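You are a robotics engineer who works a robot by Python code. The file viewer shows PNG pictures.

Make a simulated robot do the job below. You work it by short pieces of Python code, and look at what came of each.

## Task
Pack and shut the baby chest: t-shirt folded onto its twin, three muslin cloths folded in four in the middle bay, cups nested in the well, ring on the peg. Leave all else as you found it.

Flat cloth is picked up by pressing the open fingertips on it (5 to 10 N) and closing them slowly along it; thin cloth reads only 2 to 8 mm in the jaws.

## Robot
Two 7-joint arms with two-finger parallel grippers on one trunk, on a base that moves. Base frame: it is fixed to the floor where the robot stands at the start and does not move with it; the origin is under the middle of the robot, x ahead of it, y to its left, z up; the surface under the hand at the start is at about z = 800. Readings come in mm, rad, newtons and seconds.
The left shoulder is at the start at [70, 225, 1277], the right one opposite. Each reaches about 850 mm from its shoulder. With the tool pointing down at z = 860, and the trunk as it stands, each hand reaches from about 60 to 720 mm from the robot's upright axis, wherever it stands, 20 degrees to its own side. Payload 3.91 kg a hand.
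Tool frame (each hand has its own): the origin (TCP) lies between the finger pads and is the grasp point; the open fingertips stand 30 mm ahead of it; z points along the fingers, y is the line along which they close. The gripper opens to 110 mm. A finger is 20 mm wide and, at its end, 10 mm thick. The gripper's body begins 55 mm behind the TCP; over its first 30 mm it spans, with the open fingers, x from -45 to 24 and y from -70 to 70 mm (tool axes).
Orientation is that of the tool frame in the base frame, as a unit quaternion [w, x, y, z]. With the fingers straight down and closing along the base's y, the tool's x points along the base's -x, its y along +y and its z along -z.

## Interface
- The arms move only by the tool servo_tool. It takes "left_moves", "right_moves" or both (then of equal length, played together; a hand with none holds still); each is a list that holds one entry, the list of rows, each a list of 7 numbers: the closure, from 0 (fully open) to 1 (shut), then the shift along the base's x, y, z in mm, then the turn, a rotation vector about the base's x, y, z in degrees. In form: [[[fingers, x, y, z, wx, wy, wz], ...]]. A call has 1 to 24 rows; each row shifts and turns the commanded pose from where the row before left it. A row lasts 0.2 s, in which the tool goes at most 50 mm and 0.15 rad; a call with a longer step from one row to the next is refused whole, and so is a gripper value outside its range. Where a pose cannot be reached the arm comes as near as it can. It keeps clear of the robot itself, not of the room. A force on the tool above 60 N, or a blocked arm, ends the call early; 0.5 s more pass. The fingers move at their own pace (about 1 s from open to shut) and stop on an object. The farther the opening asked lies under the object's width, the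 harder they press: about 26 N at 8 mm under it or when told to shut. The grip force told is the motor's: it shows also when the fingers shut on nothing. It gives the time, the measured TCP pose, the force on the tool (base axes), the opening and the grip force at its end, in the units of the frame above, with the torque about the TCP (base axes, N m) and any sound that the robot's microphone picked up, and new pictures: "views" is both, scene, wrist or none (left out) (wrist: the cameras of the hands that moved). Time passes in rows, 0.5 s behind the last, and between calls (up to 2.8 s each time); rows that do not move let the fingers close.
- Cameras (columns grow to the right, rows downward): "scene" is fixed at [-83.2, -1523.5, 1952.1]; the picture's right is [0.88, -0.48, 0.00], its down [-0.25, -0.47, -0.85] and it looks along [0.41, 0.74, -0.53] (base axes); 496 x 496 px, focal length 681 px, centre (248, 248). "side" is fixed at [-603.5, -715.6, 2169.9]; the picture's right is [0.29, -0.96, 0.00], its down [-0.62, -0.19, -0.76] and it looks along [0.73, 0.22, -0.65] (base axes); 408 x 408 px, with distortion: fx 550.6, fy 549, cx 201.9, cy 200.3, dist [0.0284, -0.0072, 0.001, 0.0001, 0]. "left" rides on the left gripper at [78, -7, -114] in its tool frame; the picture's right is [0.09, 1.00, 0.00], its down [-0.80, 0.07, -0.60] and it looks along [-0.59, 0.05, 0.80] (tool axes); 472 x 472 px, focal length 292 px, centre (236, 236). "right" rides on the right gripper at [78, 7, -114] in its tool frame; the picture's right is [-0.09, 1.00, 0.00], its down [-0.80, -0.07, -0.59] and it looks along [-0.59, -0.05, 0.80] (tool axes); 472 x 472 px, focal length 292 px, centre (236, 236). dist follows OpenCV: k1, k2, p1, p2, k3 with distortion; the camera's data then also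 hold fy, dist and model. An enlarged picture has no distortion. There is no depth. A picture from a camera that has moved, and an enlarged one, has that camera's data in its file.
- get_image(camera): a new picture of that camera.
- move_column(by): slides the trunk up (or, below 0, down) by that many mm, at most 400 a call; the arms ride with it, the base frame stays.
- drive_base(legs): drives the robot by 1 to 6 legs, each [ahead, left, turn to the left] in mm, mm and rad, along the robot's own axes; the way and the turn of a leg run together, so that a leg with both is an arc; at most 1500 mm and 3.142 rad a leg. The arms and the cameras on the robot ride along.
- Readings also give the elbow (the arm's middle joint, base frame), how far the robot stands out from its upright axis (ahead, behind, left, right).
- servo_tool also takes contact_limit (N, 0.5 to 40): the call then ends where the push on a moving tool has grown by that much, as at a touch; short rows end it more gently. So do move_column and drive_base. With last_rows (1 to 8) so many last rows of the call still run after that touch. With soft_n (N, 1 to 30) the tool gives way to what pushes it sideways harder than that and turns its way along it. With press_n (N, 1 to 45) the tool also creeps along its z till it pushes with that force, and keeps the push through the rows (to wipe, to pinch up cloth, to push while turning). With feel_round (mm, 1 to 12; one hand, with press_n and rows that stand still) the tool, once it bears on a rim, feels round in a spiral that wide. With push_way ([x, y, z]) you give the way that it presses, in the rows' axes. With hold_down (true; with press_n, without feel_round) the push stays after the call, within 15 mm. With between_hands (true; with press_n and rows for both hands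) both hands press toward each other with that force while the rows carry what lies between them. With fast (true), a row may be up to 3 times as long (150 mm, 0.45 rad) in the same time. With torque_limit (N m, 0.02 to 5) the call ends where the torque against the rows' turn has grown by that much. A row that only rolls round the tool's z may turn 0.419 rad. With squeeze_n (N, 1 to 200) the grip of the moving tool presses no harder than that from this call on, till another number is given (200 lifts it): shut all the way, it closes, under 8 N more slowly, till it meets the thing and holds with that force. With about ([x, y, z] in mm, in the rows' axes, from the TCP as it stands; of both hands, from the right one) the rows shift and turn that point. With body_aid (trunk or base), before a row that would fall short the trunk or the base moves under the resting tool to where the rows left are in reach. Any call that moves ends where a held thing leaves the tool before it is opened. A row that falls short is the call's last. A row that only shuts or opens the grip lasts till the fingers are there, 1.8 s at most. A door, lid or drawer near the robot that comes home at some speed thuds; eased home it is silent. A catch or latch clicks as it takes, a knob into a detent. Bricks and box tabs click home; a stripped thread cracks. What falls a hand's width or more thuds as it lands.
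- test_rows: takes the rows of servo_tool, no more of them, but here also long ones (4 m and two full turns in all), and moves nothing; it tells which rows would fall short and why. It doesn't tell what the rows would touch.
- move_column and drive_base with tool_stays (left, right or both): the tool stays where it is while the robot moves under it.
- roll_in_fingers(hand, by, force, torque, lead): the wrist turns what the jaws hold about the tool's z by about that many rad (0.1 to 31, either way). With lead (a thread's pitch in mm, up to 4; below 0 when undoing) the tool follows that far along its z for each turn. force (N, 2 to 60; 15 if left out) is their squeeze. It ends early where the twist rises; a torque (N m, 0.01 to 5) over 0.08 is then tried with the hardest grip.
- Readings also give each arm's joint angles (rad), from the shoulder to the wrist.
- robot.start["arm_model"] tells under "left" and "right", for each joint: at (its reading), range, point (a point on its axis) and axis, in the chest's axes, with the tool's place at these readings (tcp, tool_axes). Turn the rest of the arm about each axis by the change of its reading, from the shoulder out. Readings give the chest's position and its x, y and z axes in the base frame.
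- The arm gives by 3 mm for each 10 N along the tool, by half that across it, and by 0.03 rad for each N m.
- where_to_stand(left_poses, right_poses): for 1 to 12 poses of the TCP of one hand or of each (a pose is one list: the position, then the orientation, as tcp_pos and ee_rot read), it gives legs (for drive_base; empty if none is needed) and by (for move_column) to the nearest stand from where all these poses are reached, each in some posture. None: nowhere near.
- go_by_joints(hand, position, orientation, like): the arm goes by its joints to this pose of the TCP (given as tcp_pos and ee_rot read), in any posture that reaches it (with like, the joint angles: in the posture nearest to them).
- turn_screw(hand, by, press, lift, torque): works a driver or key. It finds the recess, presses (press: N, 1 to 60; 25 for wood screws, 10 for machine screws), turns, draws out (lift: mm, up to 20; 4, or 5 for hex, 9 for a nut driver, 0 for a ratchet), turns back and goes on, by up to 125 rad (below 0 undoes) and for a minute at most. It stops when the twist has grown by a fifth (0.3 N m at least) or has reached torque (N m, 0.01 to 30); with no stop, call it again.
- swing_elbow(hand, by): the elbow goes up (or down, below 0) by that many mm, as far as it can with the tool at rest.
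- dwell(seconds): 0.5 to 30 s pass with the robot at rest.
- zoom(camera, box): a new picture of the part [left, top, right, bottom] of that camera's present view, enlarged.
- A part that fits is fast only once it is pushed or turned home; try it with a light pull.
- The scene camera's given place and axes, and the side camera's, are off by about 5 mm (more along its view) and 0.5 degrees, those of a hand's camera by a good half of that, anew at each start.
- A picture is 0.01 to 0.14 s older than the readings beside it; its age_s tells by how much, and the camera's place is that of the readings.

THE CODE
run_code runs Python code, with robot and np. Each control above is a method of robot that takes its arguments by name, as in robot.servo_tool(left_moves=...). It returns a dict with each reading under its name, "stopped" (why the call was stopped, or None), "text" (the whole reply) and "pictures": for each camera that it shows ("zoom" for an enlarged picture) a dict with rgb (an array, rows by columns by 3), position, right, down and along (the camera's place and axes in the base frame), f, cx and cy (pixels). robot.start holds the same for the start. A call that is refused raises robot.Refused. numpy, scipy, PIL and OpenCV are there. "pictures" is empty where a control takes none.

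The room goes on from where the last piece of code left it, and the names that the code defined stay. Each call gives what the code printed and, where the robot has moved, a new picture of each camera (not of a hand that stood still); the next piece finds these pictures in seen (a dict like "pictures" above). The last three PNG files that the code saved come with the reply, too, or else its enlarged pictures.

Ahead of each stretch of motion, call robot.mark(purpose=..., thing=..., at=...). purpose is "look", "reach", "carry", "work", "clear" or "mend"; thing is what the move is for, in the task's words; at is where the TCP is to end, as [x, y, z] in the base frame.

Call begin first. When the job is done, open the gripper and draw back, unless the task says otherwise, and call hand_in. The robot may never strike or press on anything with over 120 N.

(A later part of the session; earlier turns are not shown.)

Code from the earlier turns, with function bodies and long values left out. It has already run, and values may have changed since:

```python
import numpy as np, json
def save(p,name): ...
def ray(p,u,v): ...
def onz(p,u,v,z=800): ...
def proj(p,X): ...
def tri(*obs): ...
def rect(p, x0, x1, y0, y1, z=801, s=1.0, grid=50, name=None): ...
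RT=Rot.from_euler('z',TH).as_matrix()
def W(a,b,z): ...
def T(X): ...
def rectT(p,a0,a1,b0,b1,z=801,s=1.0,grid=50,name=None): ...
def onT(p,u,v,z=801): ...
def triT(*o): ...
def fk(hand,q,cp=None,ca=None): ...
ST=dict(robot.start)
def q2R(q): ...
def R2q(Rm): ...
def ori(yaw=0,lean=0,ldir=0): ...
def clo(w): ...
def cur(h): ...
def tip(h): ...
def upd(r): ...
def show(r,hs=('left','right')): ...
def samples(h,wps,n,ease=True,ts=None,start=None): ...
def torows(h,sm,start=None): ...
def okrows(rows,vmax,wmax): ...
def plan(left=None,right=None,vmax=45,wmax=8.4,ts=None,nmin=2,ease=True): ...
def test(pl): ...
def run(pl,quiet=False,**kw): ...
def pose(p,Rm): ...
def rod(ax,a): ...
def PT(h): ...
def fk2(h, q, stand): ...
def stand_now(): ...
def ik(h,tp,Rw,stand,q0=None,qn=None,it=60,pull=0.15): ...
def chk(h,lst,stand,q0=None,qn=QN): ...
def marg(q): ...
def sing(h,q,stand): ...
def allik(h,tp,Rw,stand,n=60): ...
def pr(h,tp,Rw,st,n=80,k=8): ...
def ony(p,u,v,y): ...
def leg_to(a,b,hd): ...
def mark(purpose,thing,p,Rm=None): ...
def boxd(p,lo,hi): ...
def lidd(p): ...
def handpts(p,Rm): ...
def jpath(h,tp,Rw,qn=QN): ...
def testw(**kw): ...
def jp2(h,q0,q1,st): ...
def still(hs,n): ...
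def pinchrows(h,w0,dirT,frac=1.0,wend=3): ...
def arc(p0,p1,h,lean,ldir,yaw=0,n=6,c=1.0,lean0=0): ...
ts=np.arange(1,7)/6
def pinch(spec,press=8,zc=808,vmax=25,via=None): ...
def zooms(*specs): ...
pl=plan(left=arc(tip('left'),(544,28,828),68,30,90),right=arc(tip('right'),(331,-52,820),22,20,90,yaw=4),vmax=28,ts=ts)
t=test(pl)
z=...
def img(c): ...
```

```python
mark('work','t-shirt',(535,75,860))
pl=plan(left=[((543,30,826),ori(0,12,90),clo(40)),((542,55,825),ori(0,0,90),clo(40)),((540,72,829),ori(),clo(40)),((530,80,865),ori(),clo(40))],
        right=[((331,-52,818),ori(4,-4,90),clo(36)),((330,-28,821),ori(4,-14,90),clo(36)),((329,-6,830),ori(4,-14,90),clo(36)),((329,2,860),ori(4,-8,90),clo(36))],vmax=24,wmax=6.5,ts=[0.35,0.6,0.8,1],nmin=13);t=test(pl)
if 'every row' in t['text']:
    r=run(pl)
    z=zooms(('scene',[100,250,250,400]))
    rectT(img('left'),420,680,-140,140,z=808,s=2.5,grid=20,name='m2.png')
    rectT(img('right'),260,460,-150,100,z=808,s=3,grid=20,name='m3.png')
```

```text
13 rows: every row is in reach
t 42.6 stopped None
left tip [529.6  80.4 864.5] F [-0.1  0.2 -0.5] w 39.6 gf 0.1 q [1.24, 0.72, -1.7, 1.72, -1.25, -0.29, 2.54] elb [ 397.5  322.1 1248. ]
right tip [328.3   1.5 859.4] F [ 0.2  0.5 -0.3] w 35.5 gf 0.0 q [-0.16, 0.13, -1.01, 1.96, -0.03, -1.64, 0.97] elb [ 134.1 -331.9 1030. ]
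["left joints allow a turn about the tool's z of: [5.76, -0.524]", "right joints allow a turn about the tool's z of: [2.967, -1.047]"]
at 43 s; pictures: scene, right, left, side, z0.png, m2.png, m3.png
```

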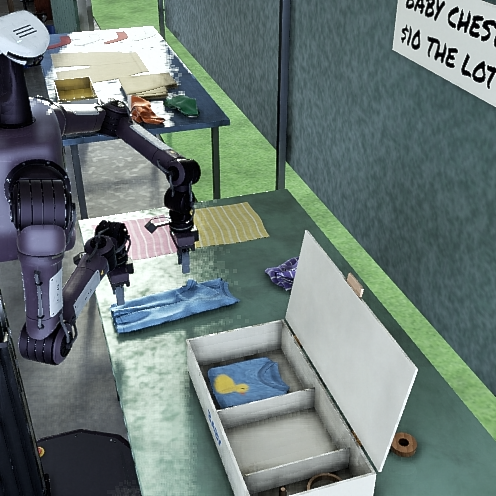

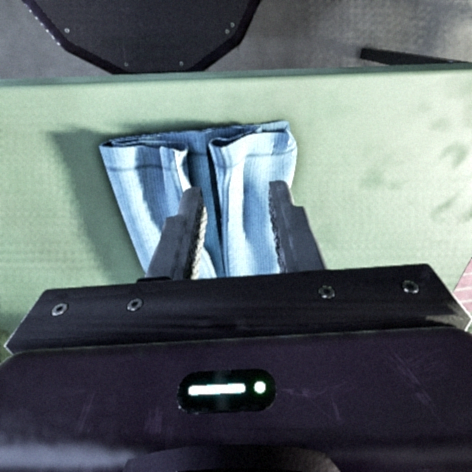

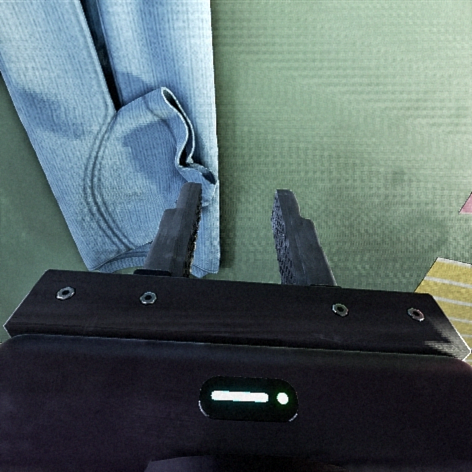

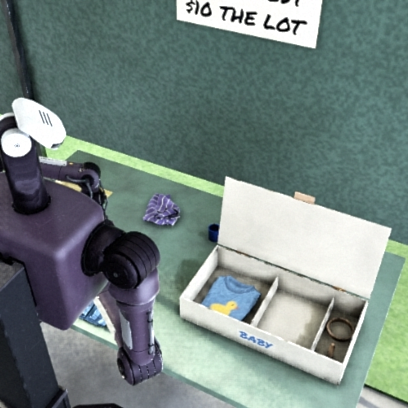

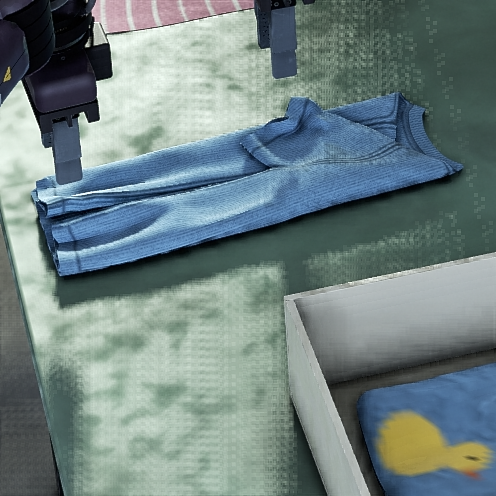

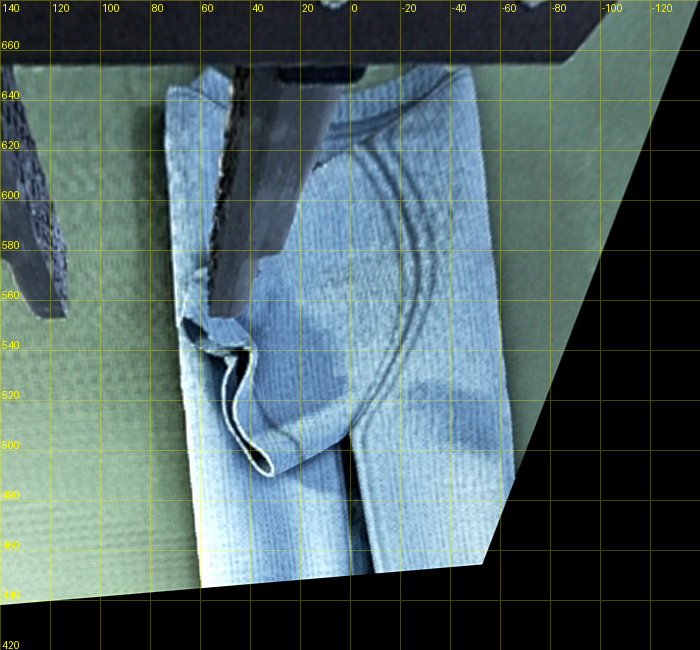

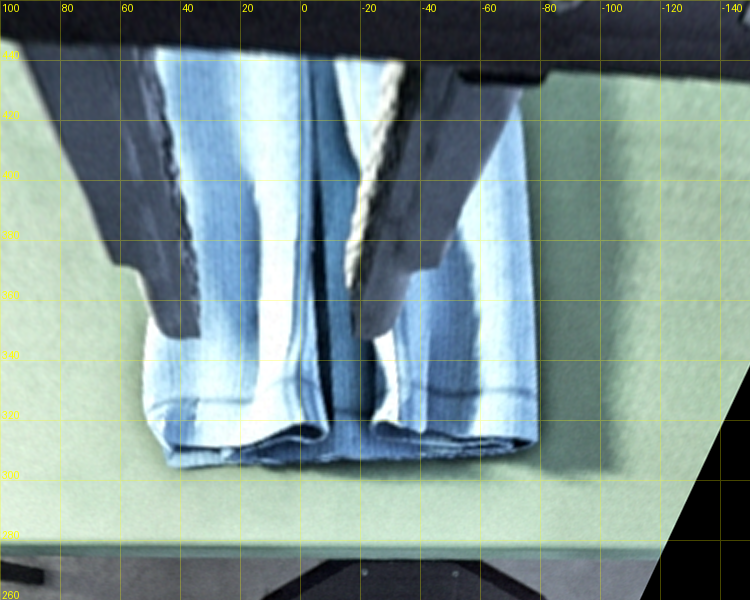

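```python
def oriv(yaw,la=0,lb=0): return ori(yaw,float(np.hypot(la,lb)),float(np.degrees(np.arctan2(lb,la))))
def arcv(p0,p1,h,yaw,l0,l1,n=6,c=1.0,yaw1=None):
    p0=np.array(p0,float);p1=np.array(p1,float);o=[];yaw1=yaw if yaw1 is None else yaw1
    for k in range(1,n+1):
        f=k/n;s=(1-np.cos(np.pi*f))/2;s=0.6*s+0.4*f
        p=p0+(p1-p0)*s;p[2]=p0[2]+(p1[2]-p0[2])*f+h*abs(np.sin(np.pi*f))**0.9
        o.append((tuple(p),oriv(yaw+(yaw1-yaw)*f,*(np.array(l0)+(np.array(l1)-np.array(l0))*f)),c))
    return o
Lw=[((420,70,860),oriv(-45,0,8)),((329,27,830),oriv(-86,-1,14)),((329,27,803),oriv(-86,-1,14))]+[w[:2] for w in arcv((343,28,803),(604,49,835),90,-86,(-1,14),(15,14))]+[((660,53,845),oriv(-86,0,14))]
Rw_=[((332,-45,855),oriv(50,0,-10)),((335,-56,830),oriv(94,1,-14)),((335,-56,803),oriv(94,1,-14))]+[w[:2] for w in arcv((349,-55,803),(610,-34,835),90,94,(1,-14),(15,-14))]+[((666,-30,845),oriv(94,0,-14))]
testw(left=Lw,right=Rw_);testw(left=Lw);testw(right=Rw_)
```

```text
right hand would fall short: row 6, 7, 8, 9, 10 (row 6: the arm would meet the robot's body; short by 46.0 mm and 0.035 rad; another posture of the arm reaches the last pose; with body_aid the robot looks for a place from which the rows are in reach)
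left hand would fall short: row 2, 3, 4 (row 2: the arm would meet the other arm; short by 15.0 mm and 0.105 rad; another posture of the arm reaches the last pose; with body_aid the robot looks for a place from which the rows are in reach)
right hand would fall short: row 6, 7, 8, 9, 10 (row 6: the arm would meet the robot's body; short by 46.0 mm and 0.035 rad; another posture of the arm reaches the last pose; with body_aid the robot looks for a place from which the rows are in reach)
at 43 s; pictures: scene, side
```

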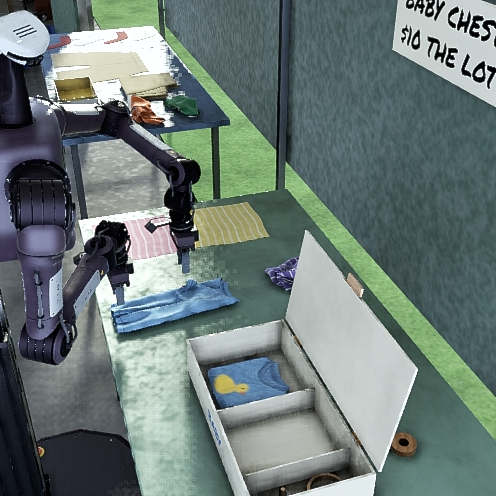

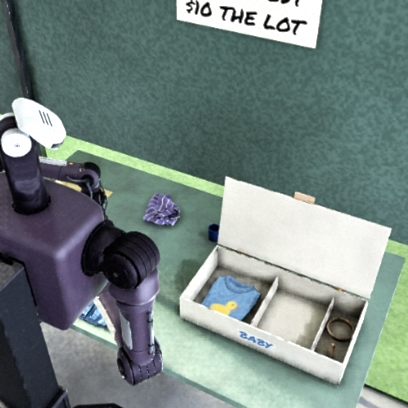

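```python
st=stand_now();print(st)
for lb,la,h in((-14,5,90),(-14,0,70),(-22,10,80),(-22,0,80),(-8,0,70)):
    Rw_=[((332,-45,855),oriv(50,0,-10)),((335,-56,830),oriv(94,1,lb)),((335,-56,803),oriv(94,1,lb))]+[w[:2] for w in arcv((349,-55,803),(610,-34,835),h,94,(1,lb),(la,lb))]+[((666,-30,845),oriv(94,0,lb))]
    print(lb,la,h,end=' ');testw(right=Rw_)
Rw_=[((332,-45,855),oriv(50,0,-10)),((335,-56,830),oriv(94,1,-14)),((335,-56,803),oriv(94,1,-14))]+[w[:2] for w in arcv((349,-55,803),(610,-34,835),90,94,(1,-14),(15,-14))]+[((666,-30,845),oriv(94,0,-14))]
_=chk('right',[(tuple(np.round(p)),Rm) for p,Rm in Rw_],st,np.array(ST['right_joint angles']))
```

```text
(np.float64(99.71533226720729), np.float64(-84.51451065255272), np.float64(0.045125923749842485), 1327.0)
-14 5 90 right hand would fall short: row 6, 8, 9, 10 (row 6: the arm would meet the robot's body; short by 20.0 mm and 0.0 rad; another posture of the arm reaches the last pose; with body_aid the robot looks for a place from which the rows are in reach)
-14 0 70 right hand would fall short: row 6, 7, 8, 9, 10 (row 6: the arm would meet the robot's body; short by 7.0 mm and 0.0 rad; another posture of the arm reaches the last pose; with body_aid the robot looks for a place from which the rows are in reach)
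-22 10 80 every row is in reach
-22 0 80 every row is in reach
-8 0 70 right hand would fall short: row 7, 8, 9, 10 (row 7: the arm would meet the robot's body; short by 26.0 mm and 0.0 rad; another posture of the arm reaches the last pose; with body_aid the robot looks for a place from which the rows are in reach)
right (np.int64(332), np.int64(-45), np.int64(855)) err 0 0.00 [-0.33, 0.16, -0.79, 2.06, -0.13, -1.59, 0.05] elb [  85.9 -344.1 1040.4] j5 [ 286.7 -141.9 1060.1]
right (np.int64(335), np.int64(-56), np.int64(830)) err 0 0.00 [-0.44, 0.06, -0.54, 2.01, -0.61, -1.47, -0.52] elb [  58.8 -318.7 1047.8] j5 [ 306.  -176.1 1034.9]
right (np.int64(335), np.int64(-56), np.int64(803)) err 0 0.00 [-0.37, 0.12, -0.56, 1.92, -0.69, -1.38, -0.39] elb [  78.  -336.1 1042. ] j5 [ 316.  -180.6 1013.6]
right (np.float64(377.0), np.float64(-53.0), np.float64(857.0)) err 0 0.00 [-0.4, -0.13, -0.45, 1.98, -0.46, -1.64, -0.81] elb [  72.  -261.3 1046.8] j5 [ 338.6 -158.9 1054.5]
right (np.float64(423.0), np.float64(-49.0), np.float64(893.0)) err 0 0.00 [-0.25, -0.24, -0.43, 1.94, -0.22, -1.8, -1.04] elb [ 115.5 -231.3 1041.8] j5 [ 382.4 -138.6 1084.6]
right (np.float64(480.0), np.float64(-44.0), np.float64(909.0)) err 0 0.00 [-0.04, -0.33, -0.35, 1.77, -0.14, -1.89, -1.14] elb [ 176.  -206.8 1044.5] j5 [ 444.5 -125.5 1098.3]
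right (np.float64(536.0), np.float64(-40.0), np.float64(903.0)) err 0 0.00 [0.16, -0.4, -0.21, 1.52, -0.2, -1.88, -1.14] elb [ 233.2 -189.6 1058.6] j5 [ 508.5 -121.9 1094. ]
right (np.float64(582.0), np.float64(-36.0), np.float64(878.0)) err 12 0.02 [0.37, -0.4, -0.03, 1.2, -0.42, -1.8, -1.0] elb [ 288.8 -191.6 1077.3] j5 [ 568.9 -136.2 1069. ]
right (np.float64(610.0), np.float64(-34.0), np.float64(835.0)) err 0 0.00 [0.63, -0.33, 0.06, 0.72, -0.76, -1.59, -0.69] elb [ 353.5 -212.1 1109.7] j5 [ 621.7 -146.7 1036.3]
right (np.int64(666), np.int64(-30), np.int64(845)) err 0 0.00 [0.66, -0.23, -0.2, 0.78, -0.8, -1.32, -0.56] elb [ 364.  -236.1 1109.5] j5 [ 632.1 -150.1 1060.7]
at 43 s; pictures: scene, side
```

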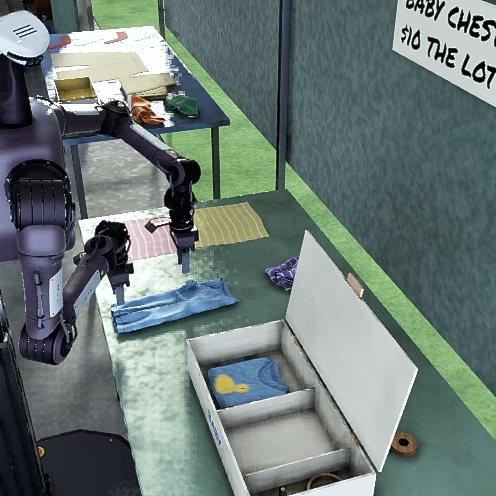

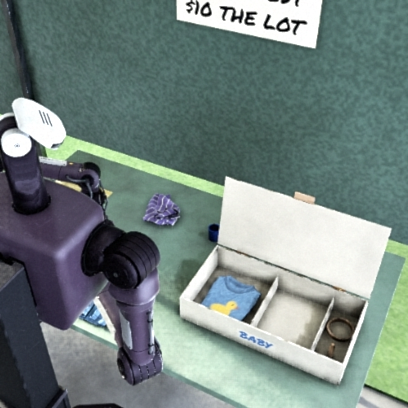

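```python
RLp=oriv(-86,-1,12);RRp=oriv(94,1.5,-20)
Lw=[((420,75,862),oriv(-45,0,8)),((329,27,822),RLp),((329,27,803),RLp)]+[w[:2] for w in arcv((343,28,803),(604,49,835),84,-86,(-1,12),(12,12))]+[((660,53,845),oriv(-86,-5,12))]
Rw_=[((332,-45,852),oriv(50,0,-16)),((334,-53,822),RRp),((334,-53,803),RRp)]+[w[:2] for w in arcv((348,-52,803),(609,-31,835),84,94,(1.5,-20),(10,-23))]+[((666,-27,845),oriv(94,-5,-22))]
t=testw(left=Lw,right=Rw_)
if 'every row' in t['text']:
    mark('reach','t-shirt',(329,27,803),RLp)
    pl=plan(left=[((420,75,862),oriv(-45,0,8),clo(36)),((332,30,835),RLp,clo(32)),((329,27,822),RLp,clo(32))],right=[((332,-45,852),oriv(50,0,-16),clo(34)),((334,-53,832),RRp,clo(32)),((334,-53,822),RRp,clo(32))],ts=[0.45,0.9,1]);t=test(pl)
    if 'every row' in t['text']:
        r=run(pl)
        rectT(img('left'),260,460,-130,100,z=808,s=3,grid=20,name='m2.png')
        rectT(img('right'),260,460,-130,100,z=808,s=3,grid=20,name='m3.png')
```

```text
every row is in reach
14 rows: every row is in reach
t 45.9 stopped None
left tip [328.9  26.9 822.4] F [-1.9  0.9  1.1] w 33.6 gf 0.1 q [1.1, 0.88, -2.06, 2.2, -0.74, -0.64, 1.09] elb [ 350.4  359.6 1225. ]
right tip [334.8 -53.  822.1] F [-0.5  0.7  0.1] w 32.4 gf 0.0 q [-0.47, 0.02, -0.41, 1.98, -0.87, -1.36, -0.41] elb [  51.7 -307.7 1052. ]
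["left joints allow a turn about the tool's z of: [4.363, -2.094]", "right joints allow a turn about the tool's z of: [2.618, -4.538]"]
at 46 s; pictures: scene, right, left, side, m2.png, m3.png
```

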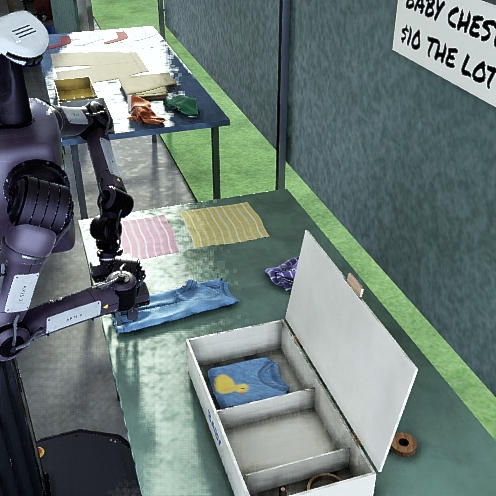

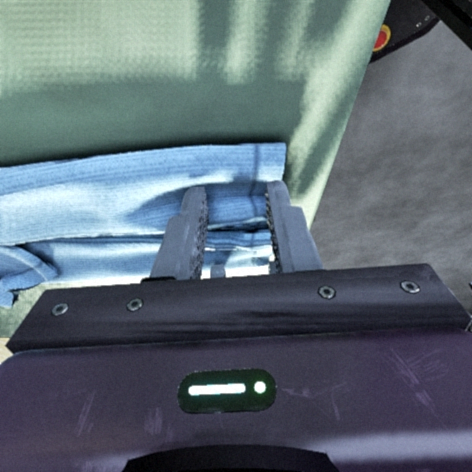

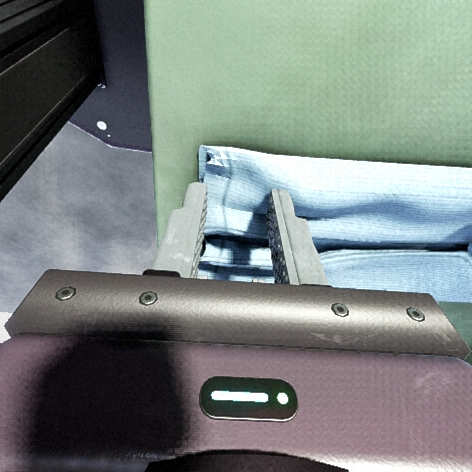

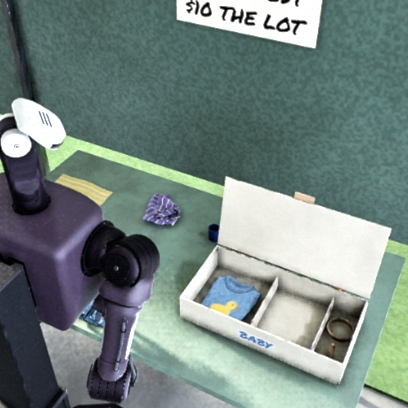

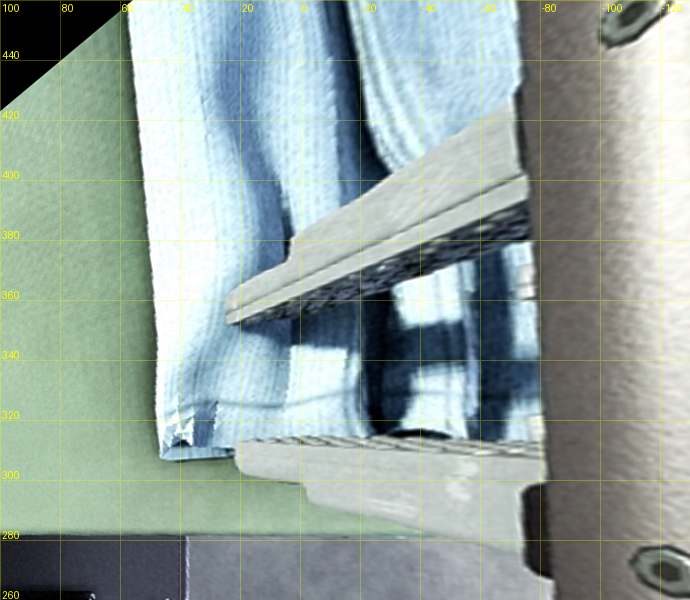

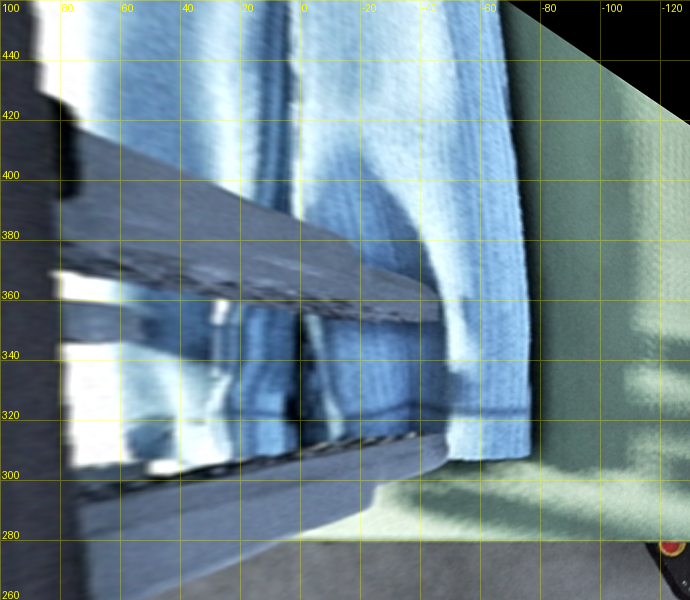

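```python
pl=plan(left=[((330,28,812),RLp,clo(32))],right=[((331,-55,813),RRp,clo(32))],nmin=2);r=run(pl,quiet=True)
r=run(still(('left','right'),4),press_n=8)
r=run({'left':pinchrows('left',32,(1,0.07),wend=7),'right':pinchrows('right',32,(1,0.07),wend=7)},press_n=8)
_=zooms(('left',[140,80,340,280]),('right',[140,80,340,280]))
```

```text
t 48.6 stopped None
left tip [329.5  26.3 808.2] F [0.9 0.1 2.6] w 31.4 gf 0.1 q [1.07, 0.88, -2.07, 2.15, -0.67, -0.64, 1.02] elb [ 347.4  359.1 1220. ]
right tip [330.4 -52.2 807.2] F [-0.4 -0.4  6.3] w 32.4 gf 0.1 q [-0.44, 0.09, -0.46, 1.94, -0.81, -1.29, -0.39] elb [  59.2 -327.7 1049. ]
["left joints allow a turn about the tool's z of: [4.189, -2.094]", "right joints allow a turn about the tool's z of: [2.094, -4.538]"]
t 50.2 stopped None
left tip [341.6  26.2 804.7] F [-3.   1.3  8.4] w 3.6 gf 2.9 q [1.07, 0.87, -2.05, 2.12, -0.68, -0.61, 1.01] elb [ 350.9  356.6 1220. ]
right tip [341.5 -50.  807. ] F [-4.4  0.3 10.1] w 5.0 gf 5.5 q [-0.43, 0.03, -0.41, 1.91, -0.85, -1.31, -0.41] elb [  63.5 -311.7 1046. ]
["left joints allow a turn about the tool's z of: [4.189, -2.094]", "right joints allow a turn about the tool's z of: [1.92, -4.538]"]
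at 50 s; pictures: scene, right, left, side, z0.png, z1.png
```

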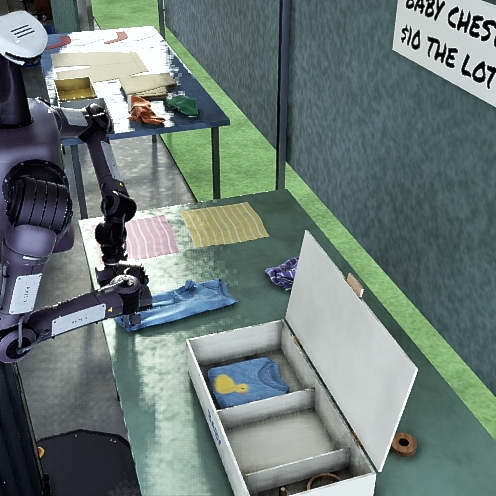

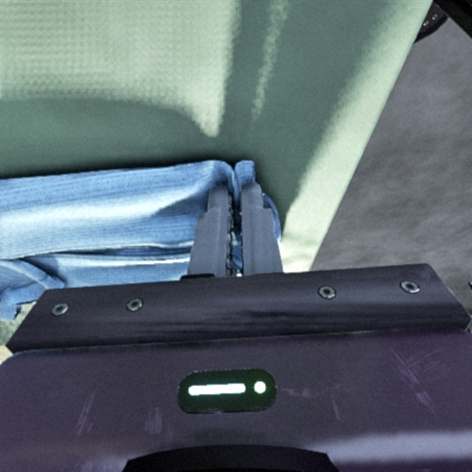

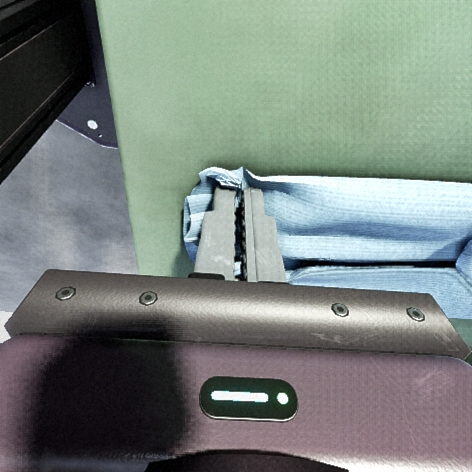

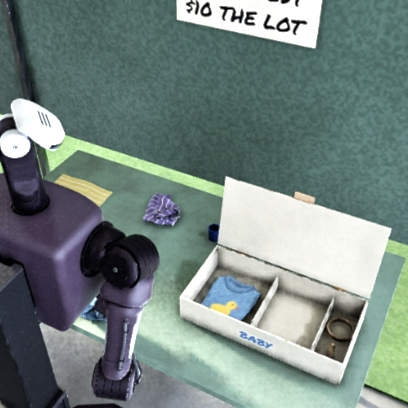

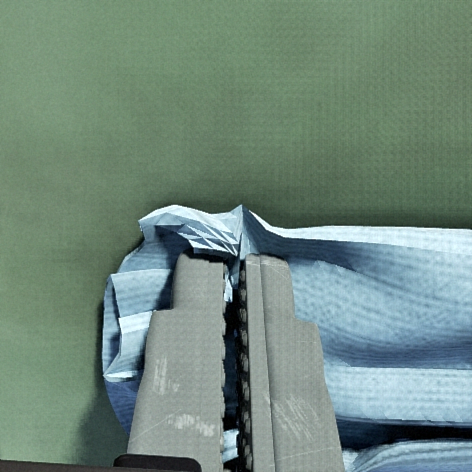

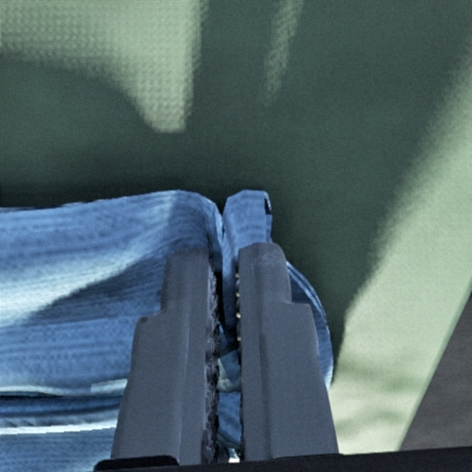

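```python
mark('work','t-shirt',(603,49,838),oriv(-86,12,12))
pl=plan(left=arcv(tip('left'),(602,48,838),84,-86,(-1,12),(12,12)),right=arcv(tip('right'),(603,-30,840),84,94,(1.5,-20),(10,-23)),vmax=32,ts=ts);t=test(pl)
if 'every row' in t['text']:
    r=run(pl)
    z=zooms(('scene',[130,240,260,370]))
    rectT(img('left'),440,700,-130,130,z=815,s=2.5,grid=20,name='m2.png')
    rectT(img('right'),440,700,-130,130,z=815,s=2.5,grid=20,name='m3.png')
```

```text
14 rows: every row is in reach
t 55.9 stopped None
left tip [603.   48.1 835.4] F [0.3 0.8 1.1] w 3.4 gf 2.8 q [1.32, 0.43, -1.87, 1.11, -1.13, 0.26, 0.78] elb [ 443.2  246.9 1252. ]
right tip [604.7 -30.1 837.2] F [-0.3  1.2  0.1] w 4.6 gf 4.4 q [1.16, 0.11, -1.61, 0.89, -1.1, 0.14, 0.66] elb [ 446.2 -323.1 1206. ]
["left joints allow a turn about the tool's z of: [4.189, -2.443]", "right joints allow a turn about the tool's z of: [3.142, -4.363]"]
at 57 s; pictures: scene, right, left, side, z0.png, m2.png, m3.png
```

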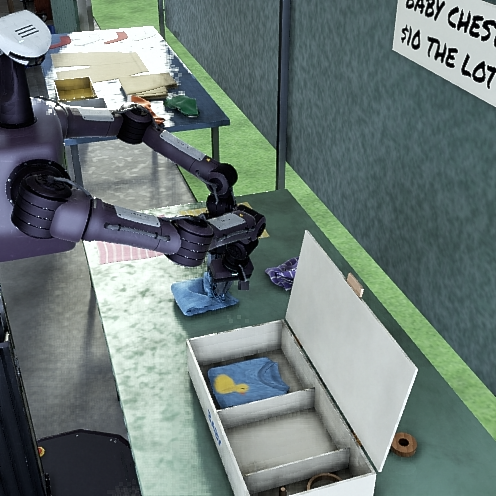

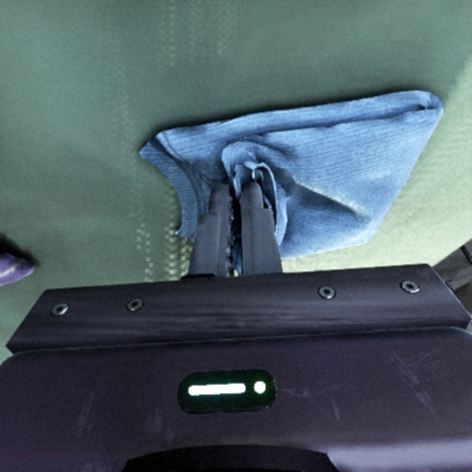

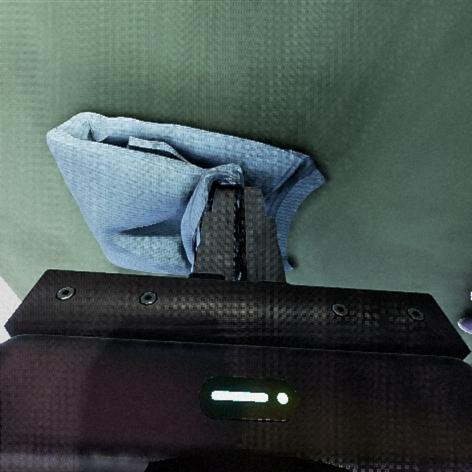

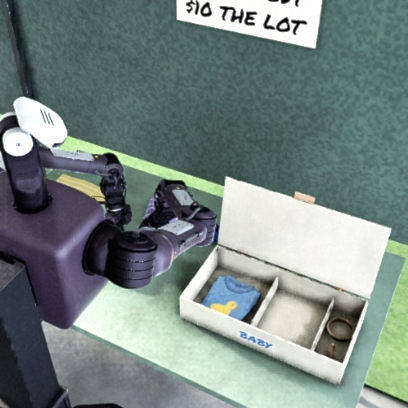

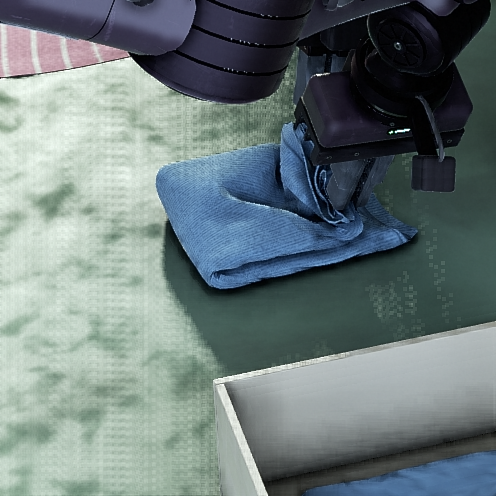

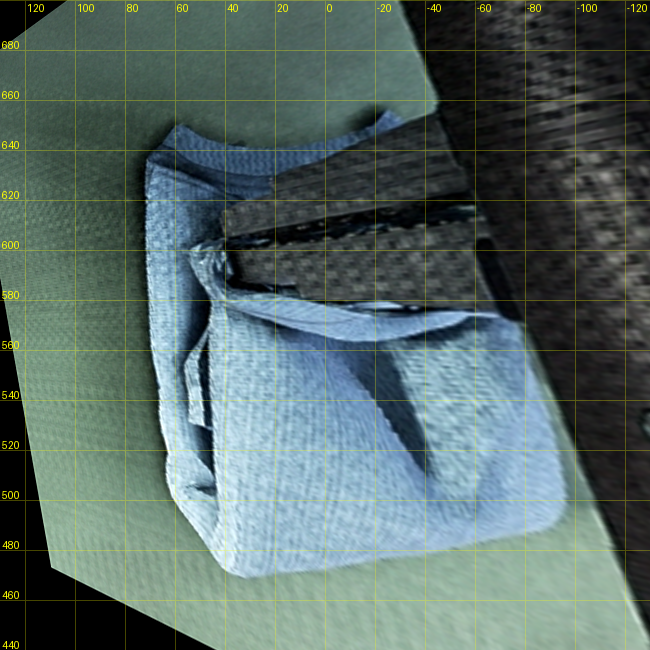

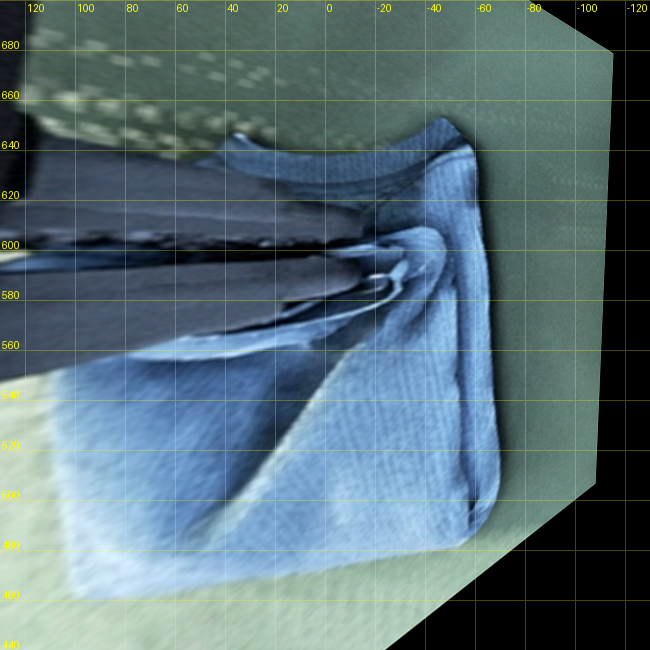

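```python
mark('work','t-shirt',(665,52,865),oriv(-86,0,12))
pl=plan(left=[((601,46,837),oriv(-86,0,12),clo(42)),((632,46,837),oriv(-86,-6,12),clo(42)),((658,48,842),oriv(-86,-6,12),clo(42)),((668,56,868),oriv(-86,-4,12),clo(42))],
        right=[((602,-28,839),oriv(94,0,-23),clo(42)),((633,-26,839),oriv(94,-6,-23),clo(42)),((659,-25,844),oriv(94,-6,-23),clo(42)),((668,-32,870),oriv(94,-4,-23),clo(42))],vmax=24,wmax=6.5,ts=[0.35,0.6,0.8,1],nmin=13);t=test(pl)
if 'every row' in t['text']:
    r=run(pl)
    z=zooms(('scene',[150,240,270,360]))
    rectT(img('left'),440,700,-130,130,z=820,s=2.5,grid=20,name='m2.png')
    rectT(img('right'),440,700,-130,130,z=820,s=2.5,grid=20,name='m3.png')
```

```text
13 rows: every row is in reach
t 59.9 stopped None
left tip [668.4  56.3 868.2] F [-1.1  0.3  0. ] w 42.5 gf 0.1 q [1.38, 0.54, -1.83, 1.26, -0.98, 0.06, 0.79] elb [ 432.8  277.5 1270. ]
right tip [668.5 -32.6 869.2] F [ 0.5  1.2 -1.6] w 42.0 gf 0.1 q [1.19, 0.18, -1.56, 1.01, -0.98, -0.04, 0.66] elb [ 449.2 -345.9 1217. ]
["left joints allow a turn about the tool's z of: [4.189, -2.443]", "right joints allow a turn about the tool's z of: [3.316, -4.363]"]
at 60 s; pictures: scene, right, left, side, z0.png, m2.png, m3.png
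```

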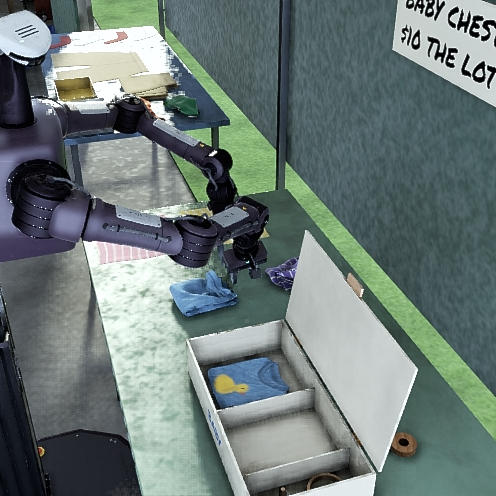

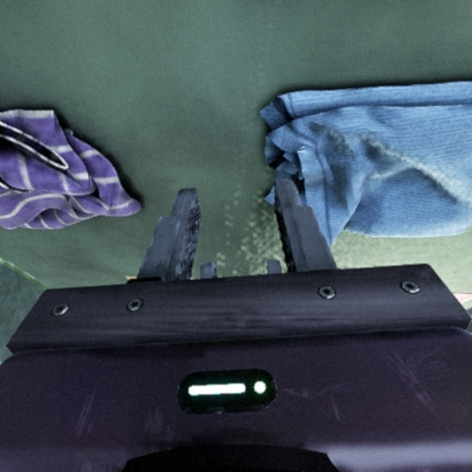

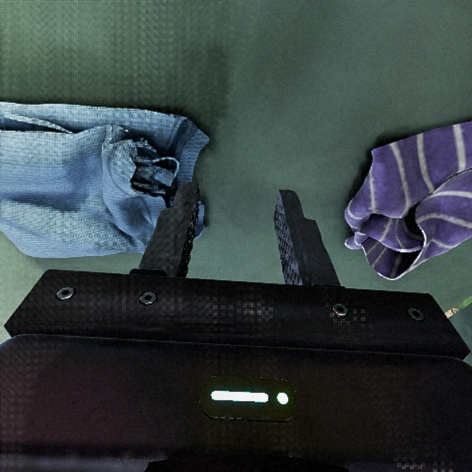

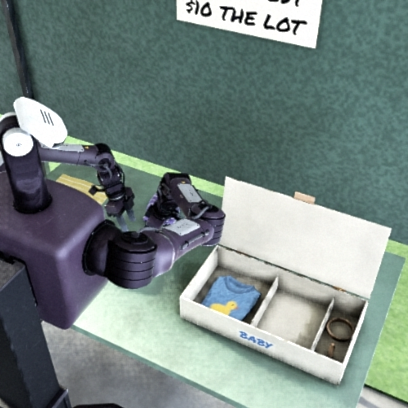

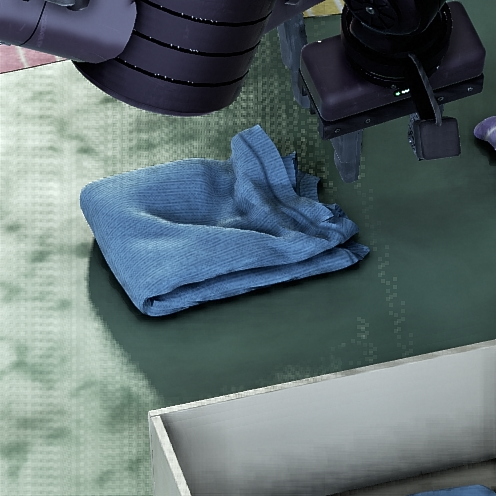

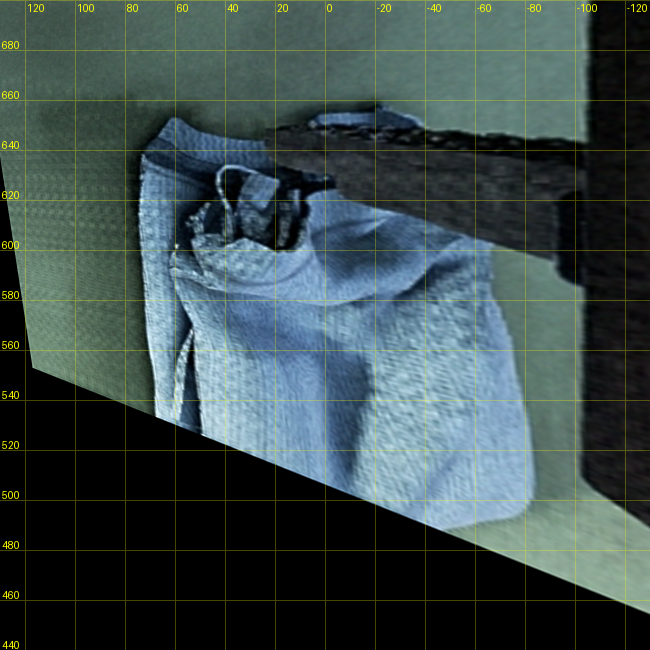

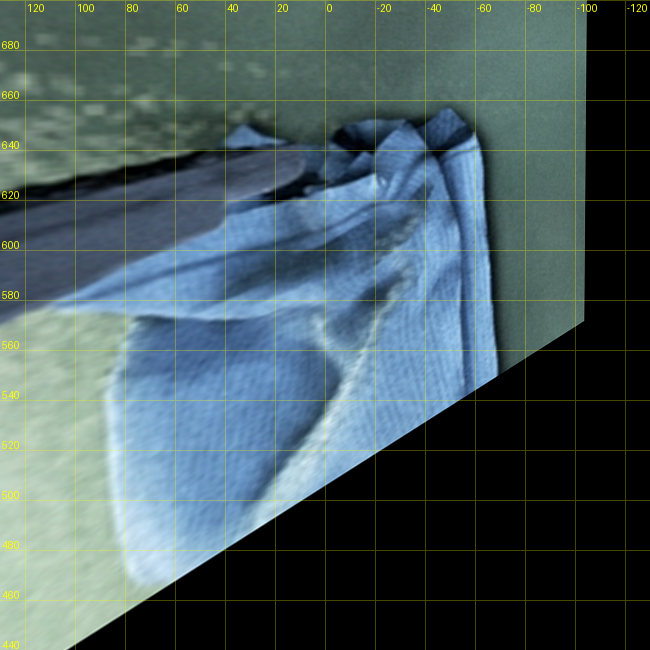

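```python
z=zooms(('scene',[165,255,250,340]),('left',[0,70,230,300]),('right',[242,50,472,280]))
```

```text
at 60 s; pictures: z0.png, z1.png, z2.png
```

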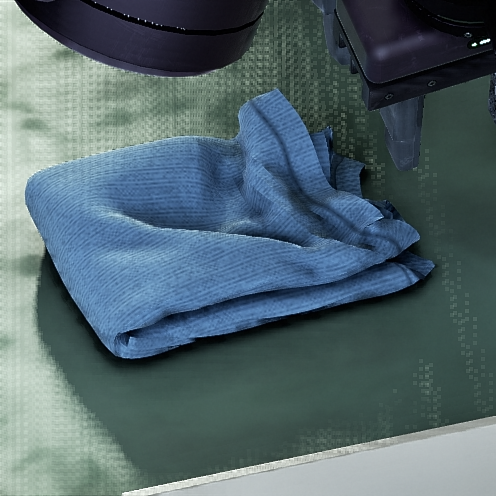

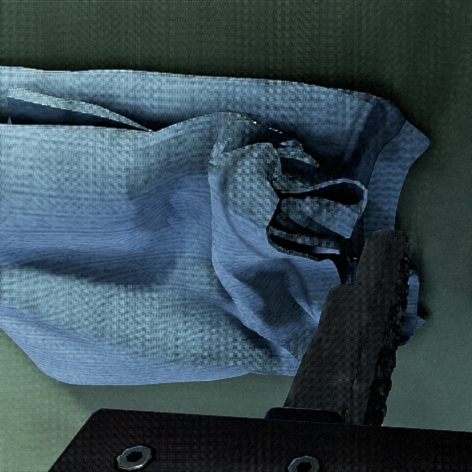

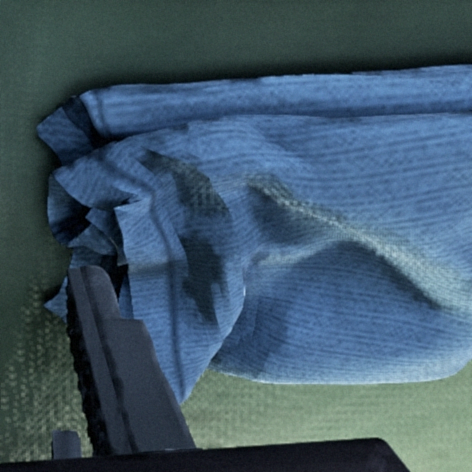

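```python
mark('mend','t-shirt',(640,36,841),oriv(-86,-8,10))
pl=plan(left=[((615,50,886),oriv(-86,-4,12),clo(25)),((565,38,872),oriv(-86,-8,10),clo(14)),((562,36,844),oriv(-86,-10,10),clo(14)),((600,36,842),oriv(-86,-10,10),clo(14)),((638,36,841),oriv(-86,-10,10),clo(14)),((648,80,880),oriv(-86,0,10),clo(14)),((560,200,905),oriv(-86,0,5),clo(14))],
        right=[((615,-50,880),oriv(94,-2,-23),clo(42)),((565,-60,880),oriv(94,0,-23),clo(42)),((545,-62,880),oriv(94,0,-23),clo(40)),((530,-62,880),oriv(94,0,-23),clo(40)),((515,-62,878),oriv(94,0,-23),clo(38)),((503,-45,872),oriv(94,0,-18),clo(38)),((500,-4,855),oriv(94,0,-6),clo(38))],
        ts=[0.13,0.26,0.36,0.48,0.6,0.75,1],vmax=40,nmin=20);t=test(pl)
if 'every row' in t['text']:
    r=run(pl)
    z=zooms(('scene',[160,245,260,345]))
    rectT(img('right'),440,700,-130,130,z=825,s=2.5,grid=20,name='m3.png')
```

```text
20 rows: every row is in reach
t 64.4 stopped None
left tip [559.6 200.  904.4] F [-1.3 -1.6 -0.1] w 13.4 gf 0.1 q [1.5, 1.02, -1.91, 1.71, -1.13, -0.02, 0.75] elb [ 344.9  385.  1309. ]
right tip [499.4  -4.1 855.2] F [-0.3  0.7  0.2] w 38.9 gf 0.1 q [1.15, 0.08, -1.65, 1.39, -1.27, -0.36, 1.18] elb [ 444.8 -315.2 1202. ]
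["left joints allow a turn about the tool's z of: [3.84, -2.269]", "right joints allow a turn about the tool's z of: [1.92, -4.887]"]
at 64 s; pictures: scene, right, left, side, z0.png, m3.png
```

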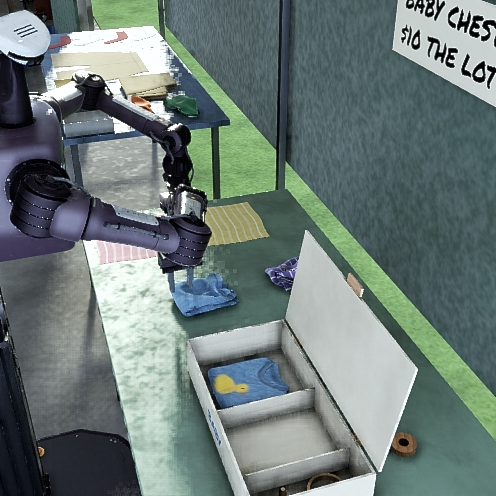

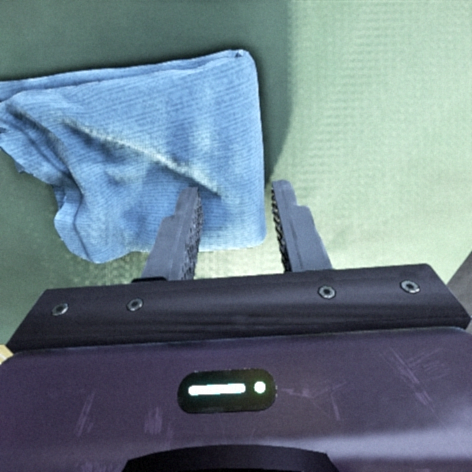

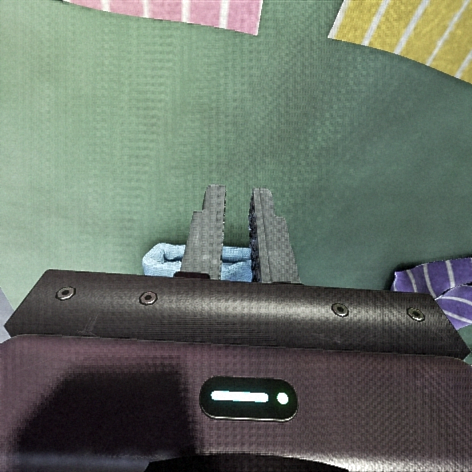

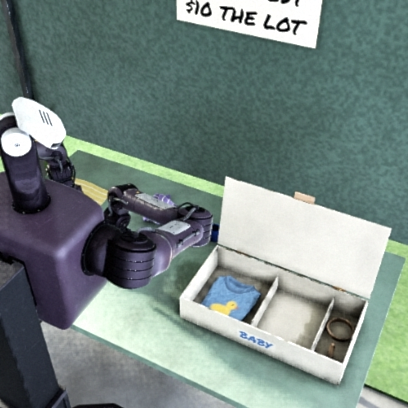

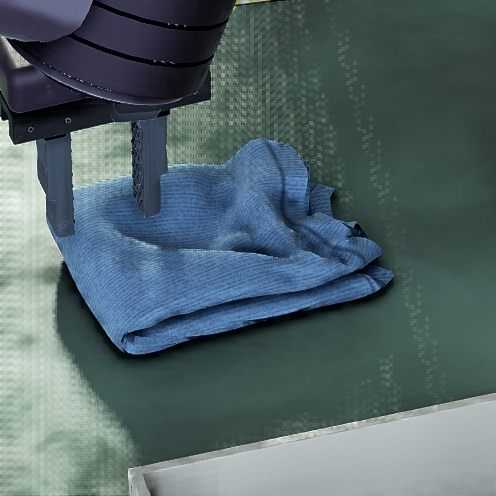

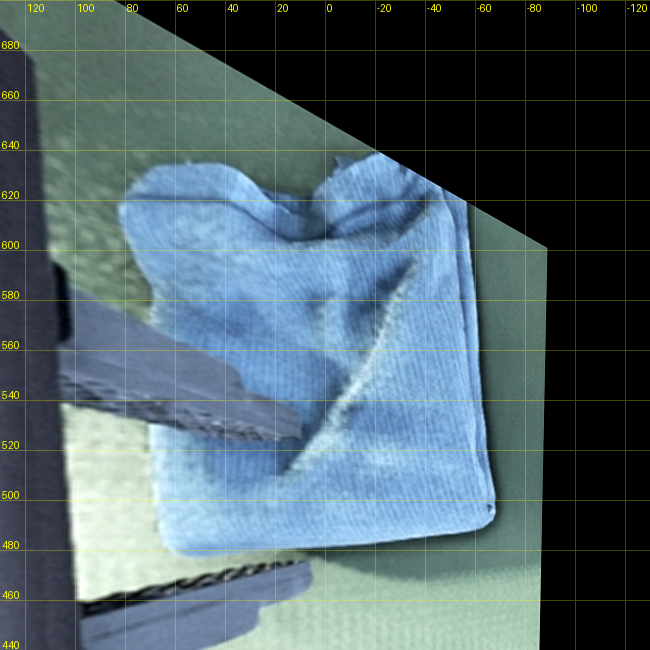

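```python
Rw_=[((499,-3,803),oriv(94.6)),((515,-2,803),oriv(94.6)),((555,0,890),oriv(94.6,-5,-8)),((600,-20,990),oriv(85,-10,-12)),((590,-130,1060),oriv(30,-15,-12)),((590,-260,1075),oriv(-40,-18,-5)),((625,-376,1060),oriv(-90,-15,0)),((640,-376,985),oriv(-90,-15,0)),((570,-376,905),oriv(-90,-12,0)),((515,-376,840),oriv(-90,-8,0)),((490,-376,860),oriv(-90,0,0)),((490,-376,940),oriv(-90,0,0))]
testw(right=Rw_)
for p,Rm in Rw_:
    hp=handpts(np.array(p)-30*(RT.T@Rm)[:,2],RT.T@Rm);print(p,round(lidd(hp).min()))
_=chk('right',Rw_,stand_now(),np.array(ST['right_joint angles']),qn=None)
```

```text
right hand would fall short: row 6, 7, 8, 9, 10, 11, 12 (row 6: joint 5, 7 at its end (1 is at the shoulder); short by 41.0 mm and 0.384 rad; another posture of the arm reaches the last pose; with body_aid the robot looks for a place from which the rows are in reach)
(499, -3, 803) 252
(515, -2, 803) 241
(555, 0, 890) 220
(600, -20, 990) 202
(590, -130, 1060) 126
(590, -260, 1075) 106
(625, -376, 1060) 39
(640, -376, 985) 9
(570, -376, 905) 60
(515, -376, 840) 120
(490, -376, 860) 137
(490, -376, 940) 141
right (499, -3, 803) err 0 0.00 [1.14, -0.09, -1.82, 1.13, -1.2, -0.3, 1.14] elb [ 438.3 -263.7 1199.3] j5 [ 519.6  -10.6 1094.7]
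right (515, -2, 803) err 0 0.00 [1.16, -0.11, -1.82, 1.06, -1.19, -0.26, 1.1] elb [ 438.6 -256.9 1202.6] j5 [ 533.    -9.5 1095.4]
right (555, 0, 890) err 0 0.00 [1.38, 0.05, -1.83, 1.36, -1.11, -0.18, 1.21] elb [ 464.3 -305.8 1265.8] j5 [ 542.1  -44.5 1180.5]
right (600, -20, 990) err 0 0.00 [1.65, 0.19, -1.84, 1.54, -1.08, -0.04, 1.45] elb [ 467.9 -345.6 1344.2] j5 [ 552.3  -81.7 1274.4]
right (590, -130, 1060) err 0 0.00 [1.82, 0.58, -1.83, 1.92, -1.12, -0.05, 2.39] elb [ 424.6 -457.3 1387.2] j5 [ 517.8 -191.5 1339.3]
right (590, -260, 1075) err 10 0.34 [1.47, 0.91, -1.35, 2.02, -1.47, -0.24, 3.0] elb [ 368.1 -535.  1311.5] j5 [ 513.2 -293.  1356.4]
right (625, -376, 1060) err 50 0.83 [1.22, 0.99, -1.04, 1.79, -1.47, -0.39, 3.0] elb [ 341.5 -550.8 1274.9] j5 [ 559.2 -380.8 1347.7]
right (640, -376, 985) err 79 0.46 [0.7, 0.68, -0.39, 1.59, -1.47, -0.86, 3.0] elb [ 337.9 -491.5 1156.3] j5 [ 591.4 -415.7 1264.1]
right (570, -376, 905) err 0 0.00 [0.1, -0.19, 0.49, 1.86, -0.87, -1.73, 1.92] elb [ 217.6 -260.6 1034. ] j5 [ 458.7 -401.5 1094.3]
right (515, -376, 840) err 0 0.00 [-0.13, -0.12, 0.38, 1.87, -0.61, -1.58, 1.79] elb [ 149.1 -281.7 1028.1] j5 [ 411.9 -392.1 1047. ]
right (490, -376, 860) err 0 0.00 [-0.14, -0.09, 0.28, 1.93, -0.22, -1.78, 1.5] elb [ 145.7 -288.2 1027.9] j5 [ 416.8 -370.8 1064.8]
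right (490, -376, 940) err 0 0.00 [-0.1, 0.04, 0.15, 2.1, 0.14, -2.01, 1.3] elb [ 159.4 -325.7 1026.8] j5 [ 424.5 -358.  1128.2]
at 64 s; pictures: scene, side
```

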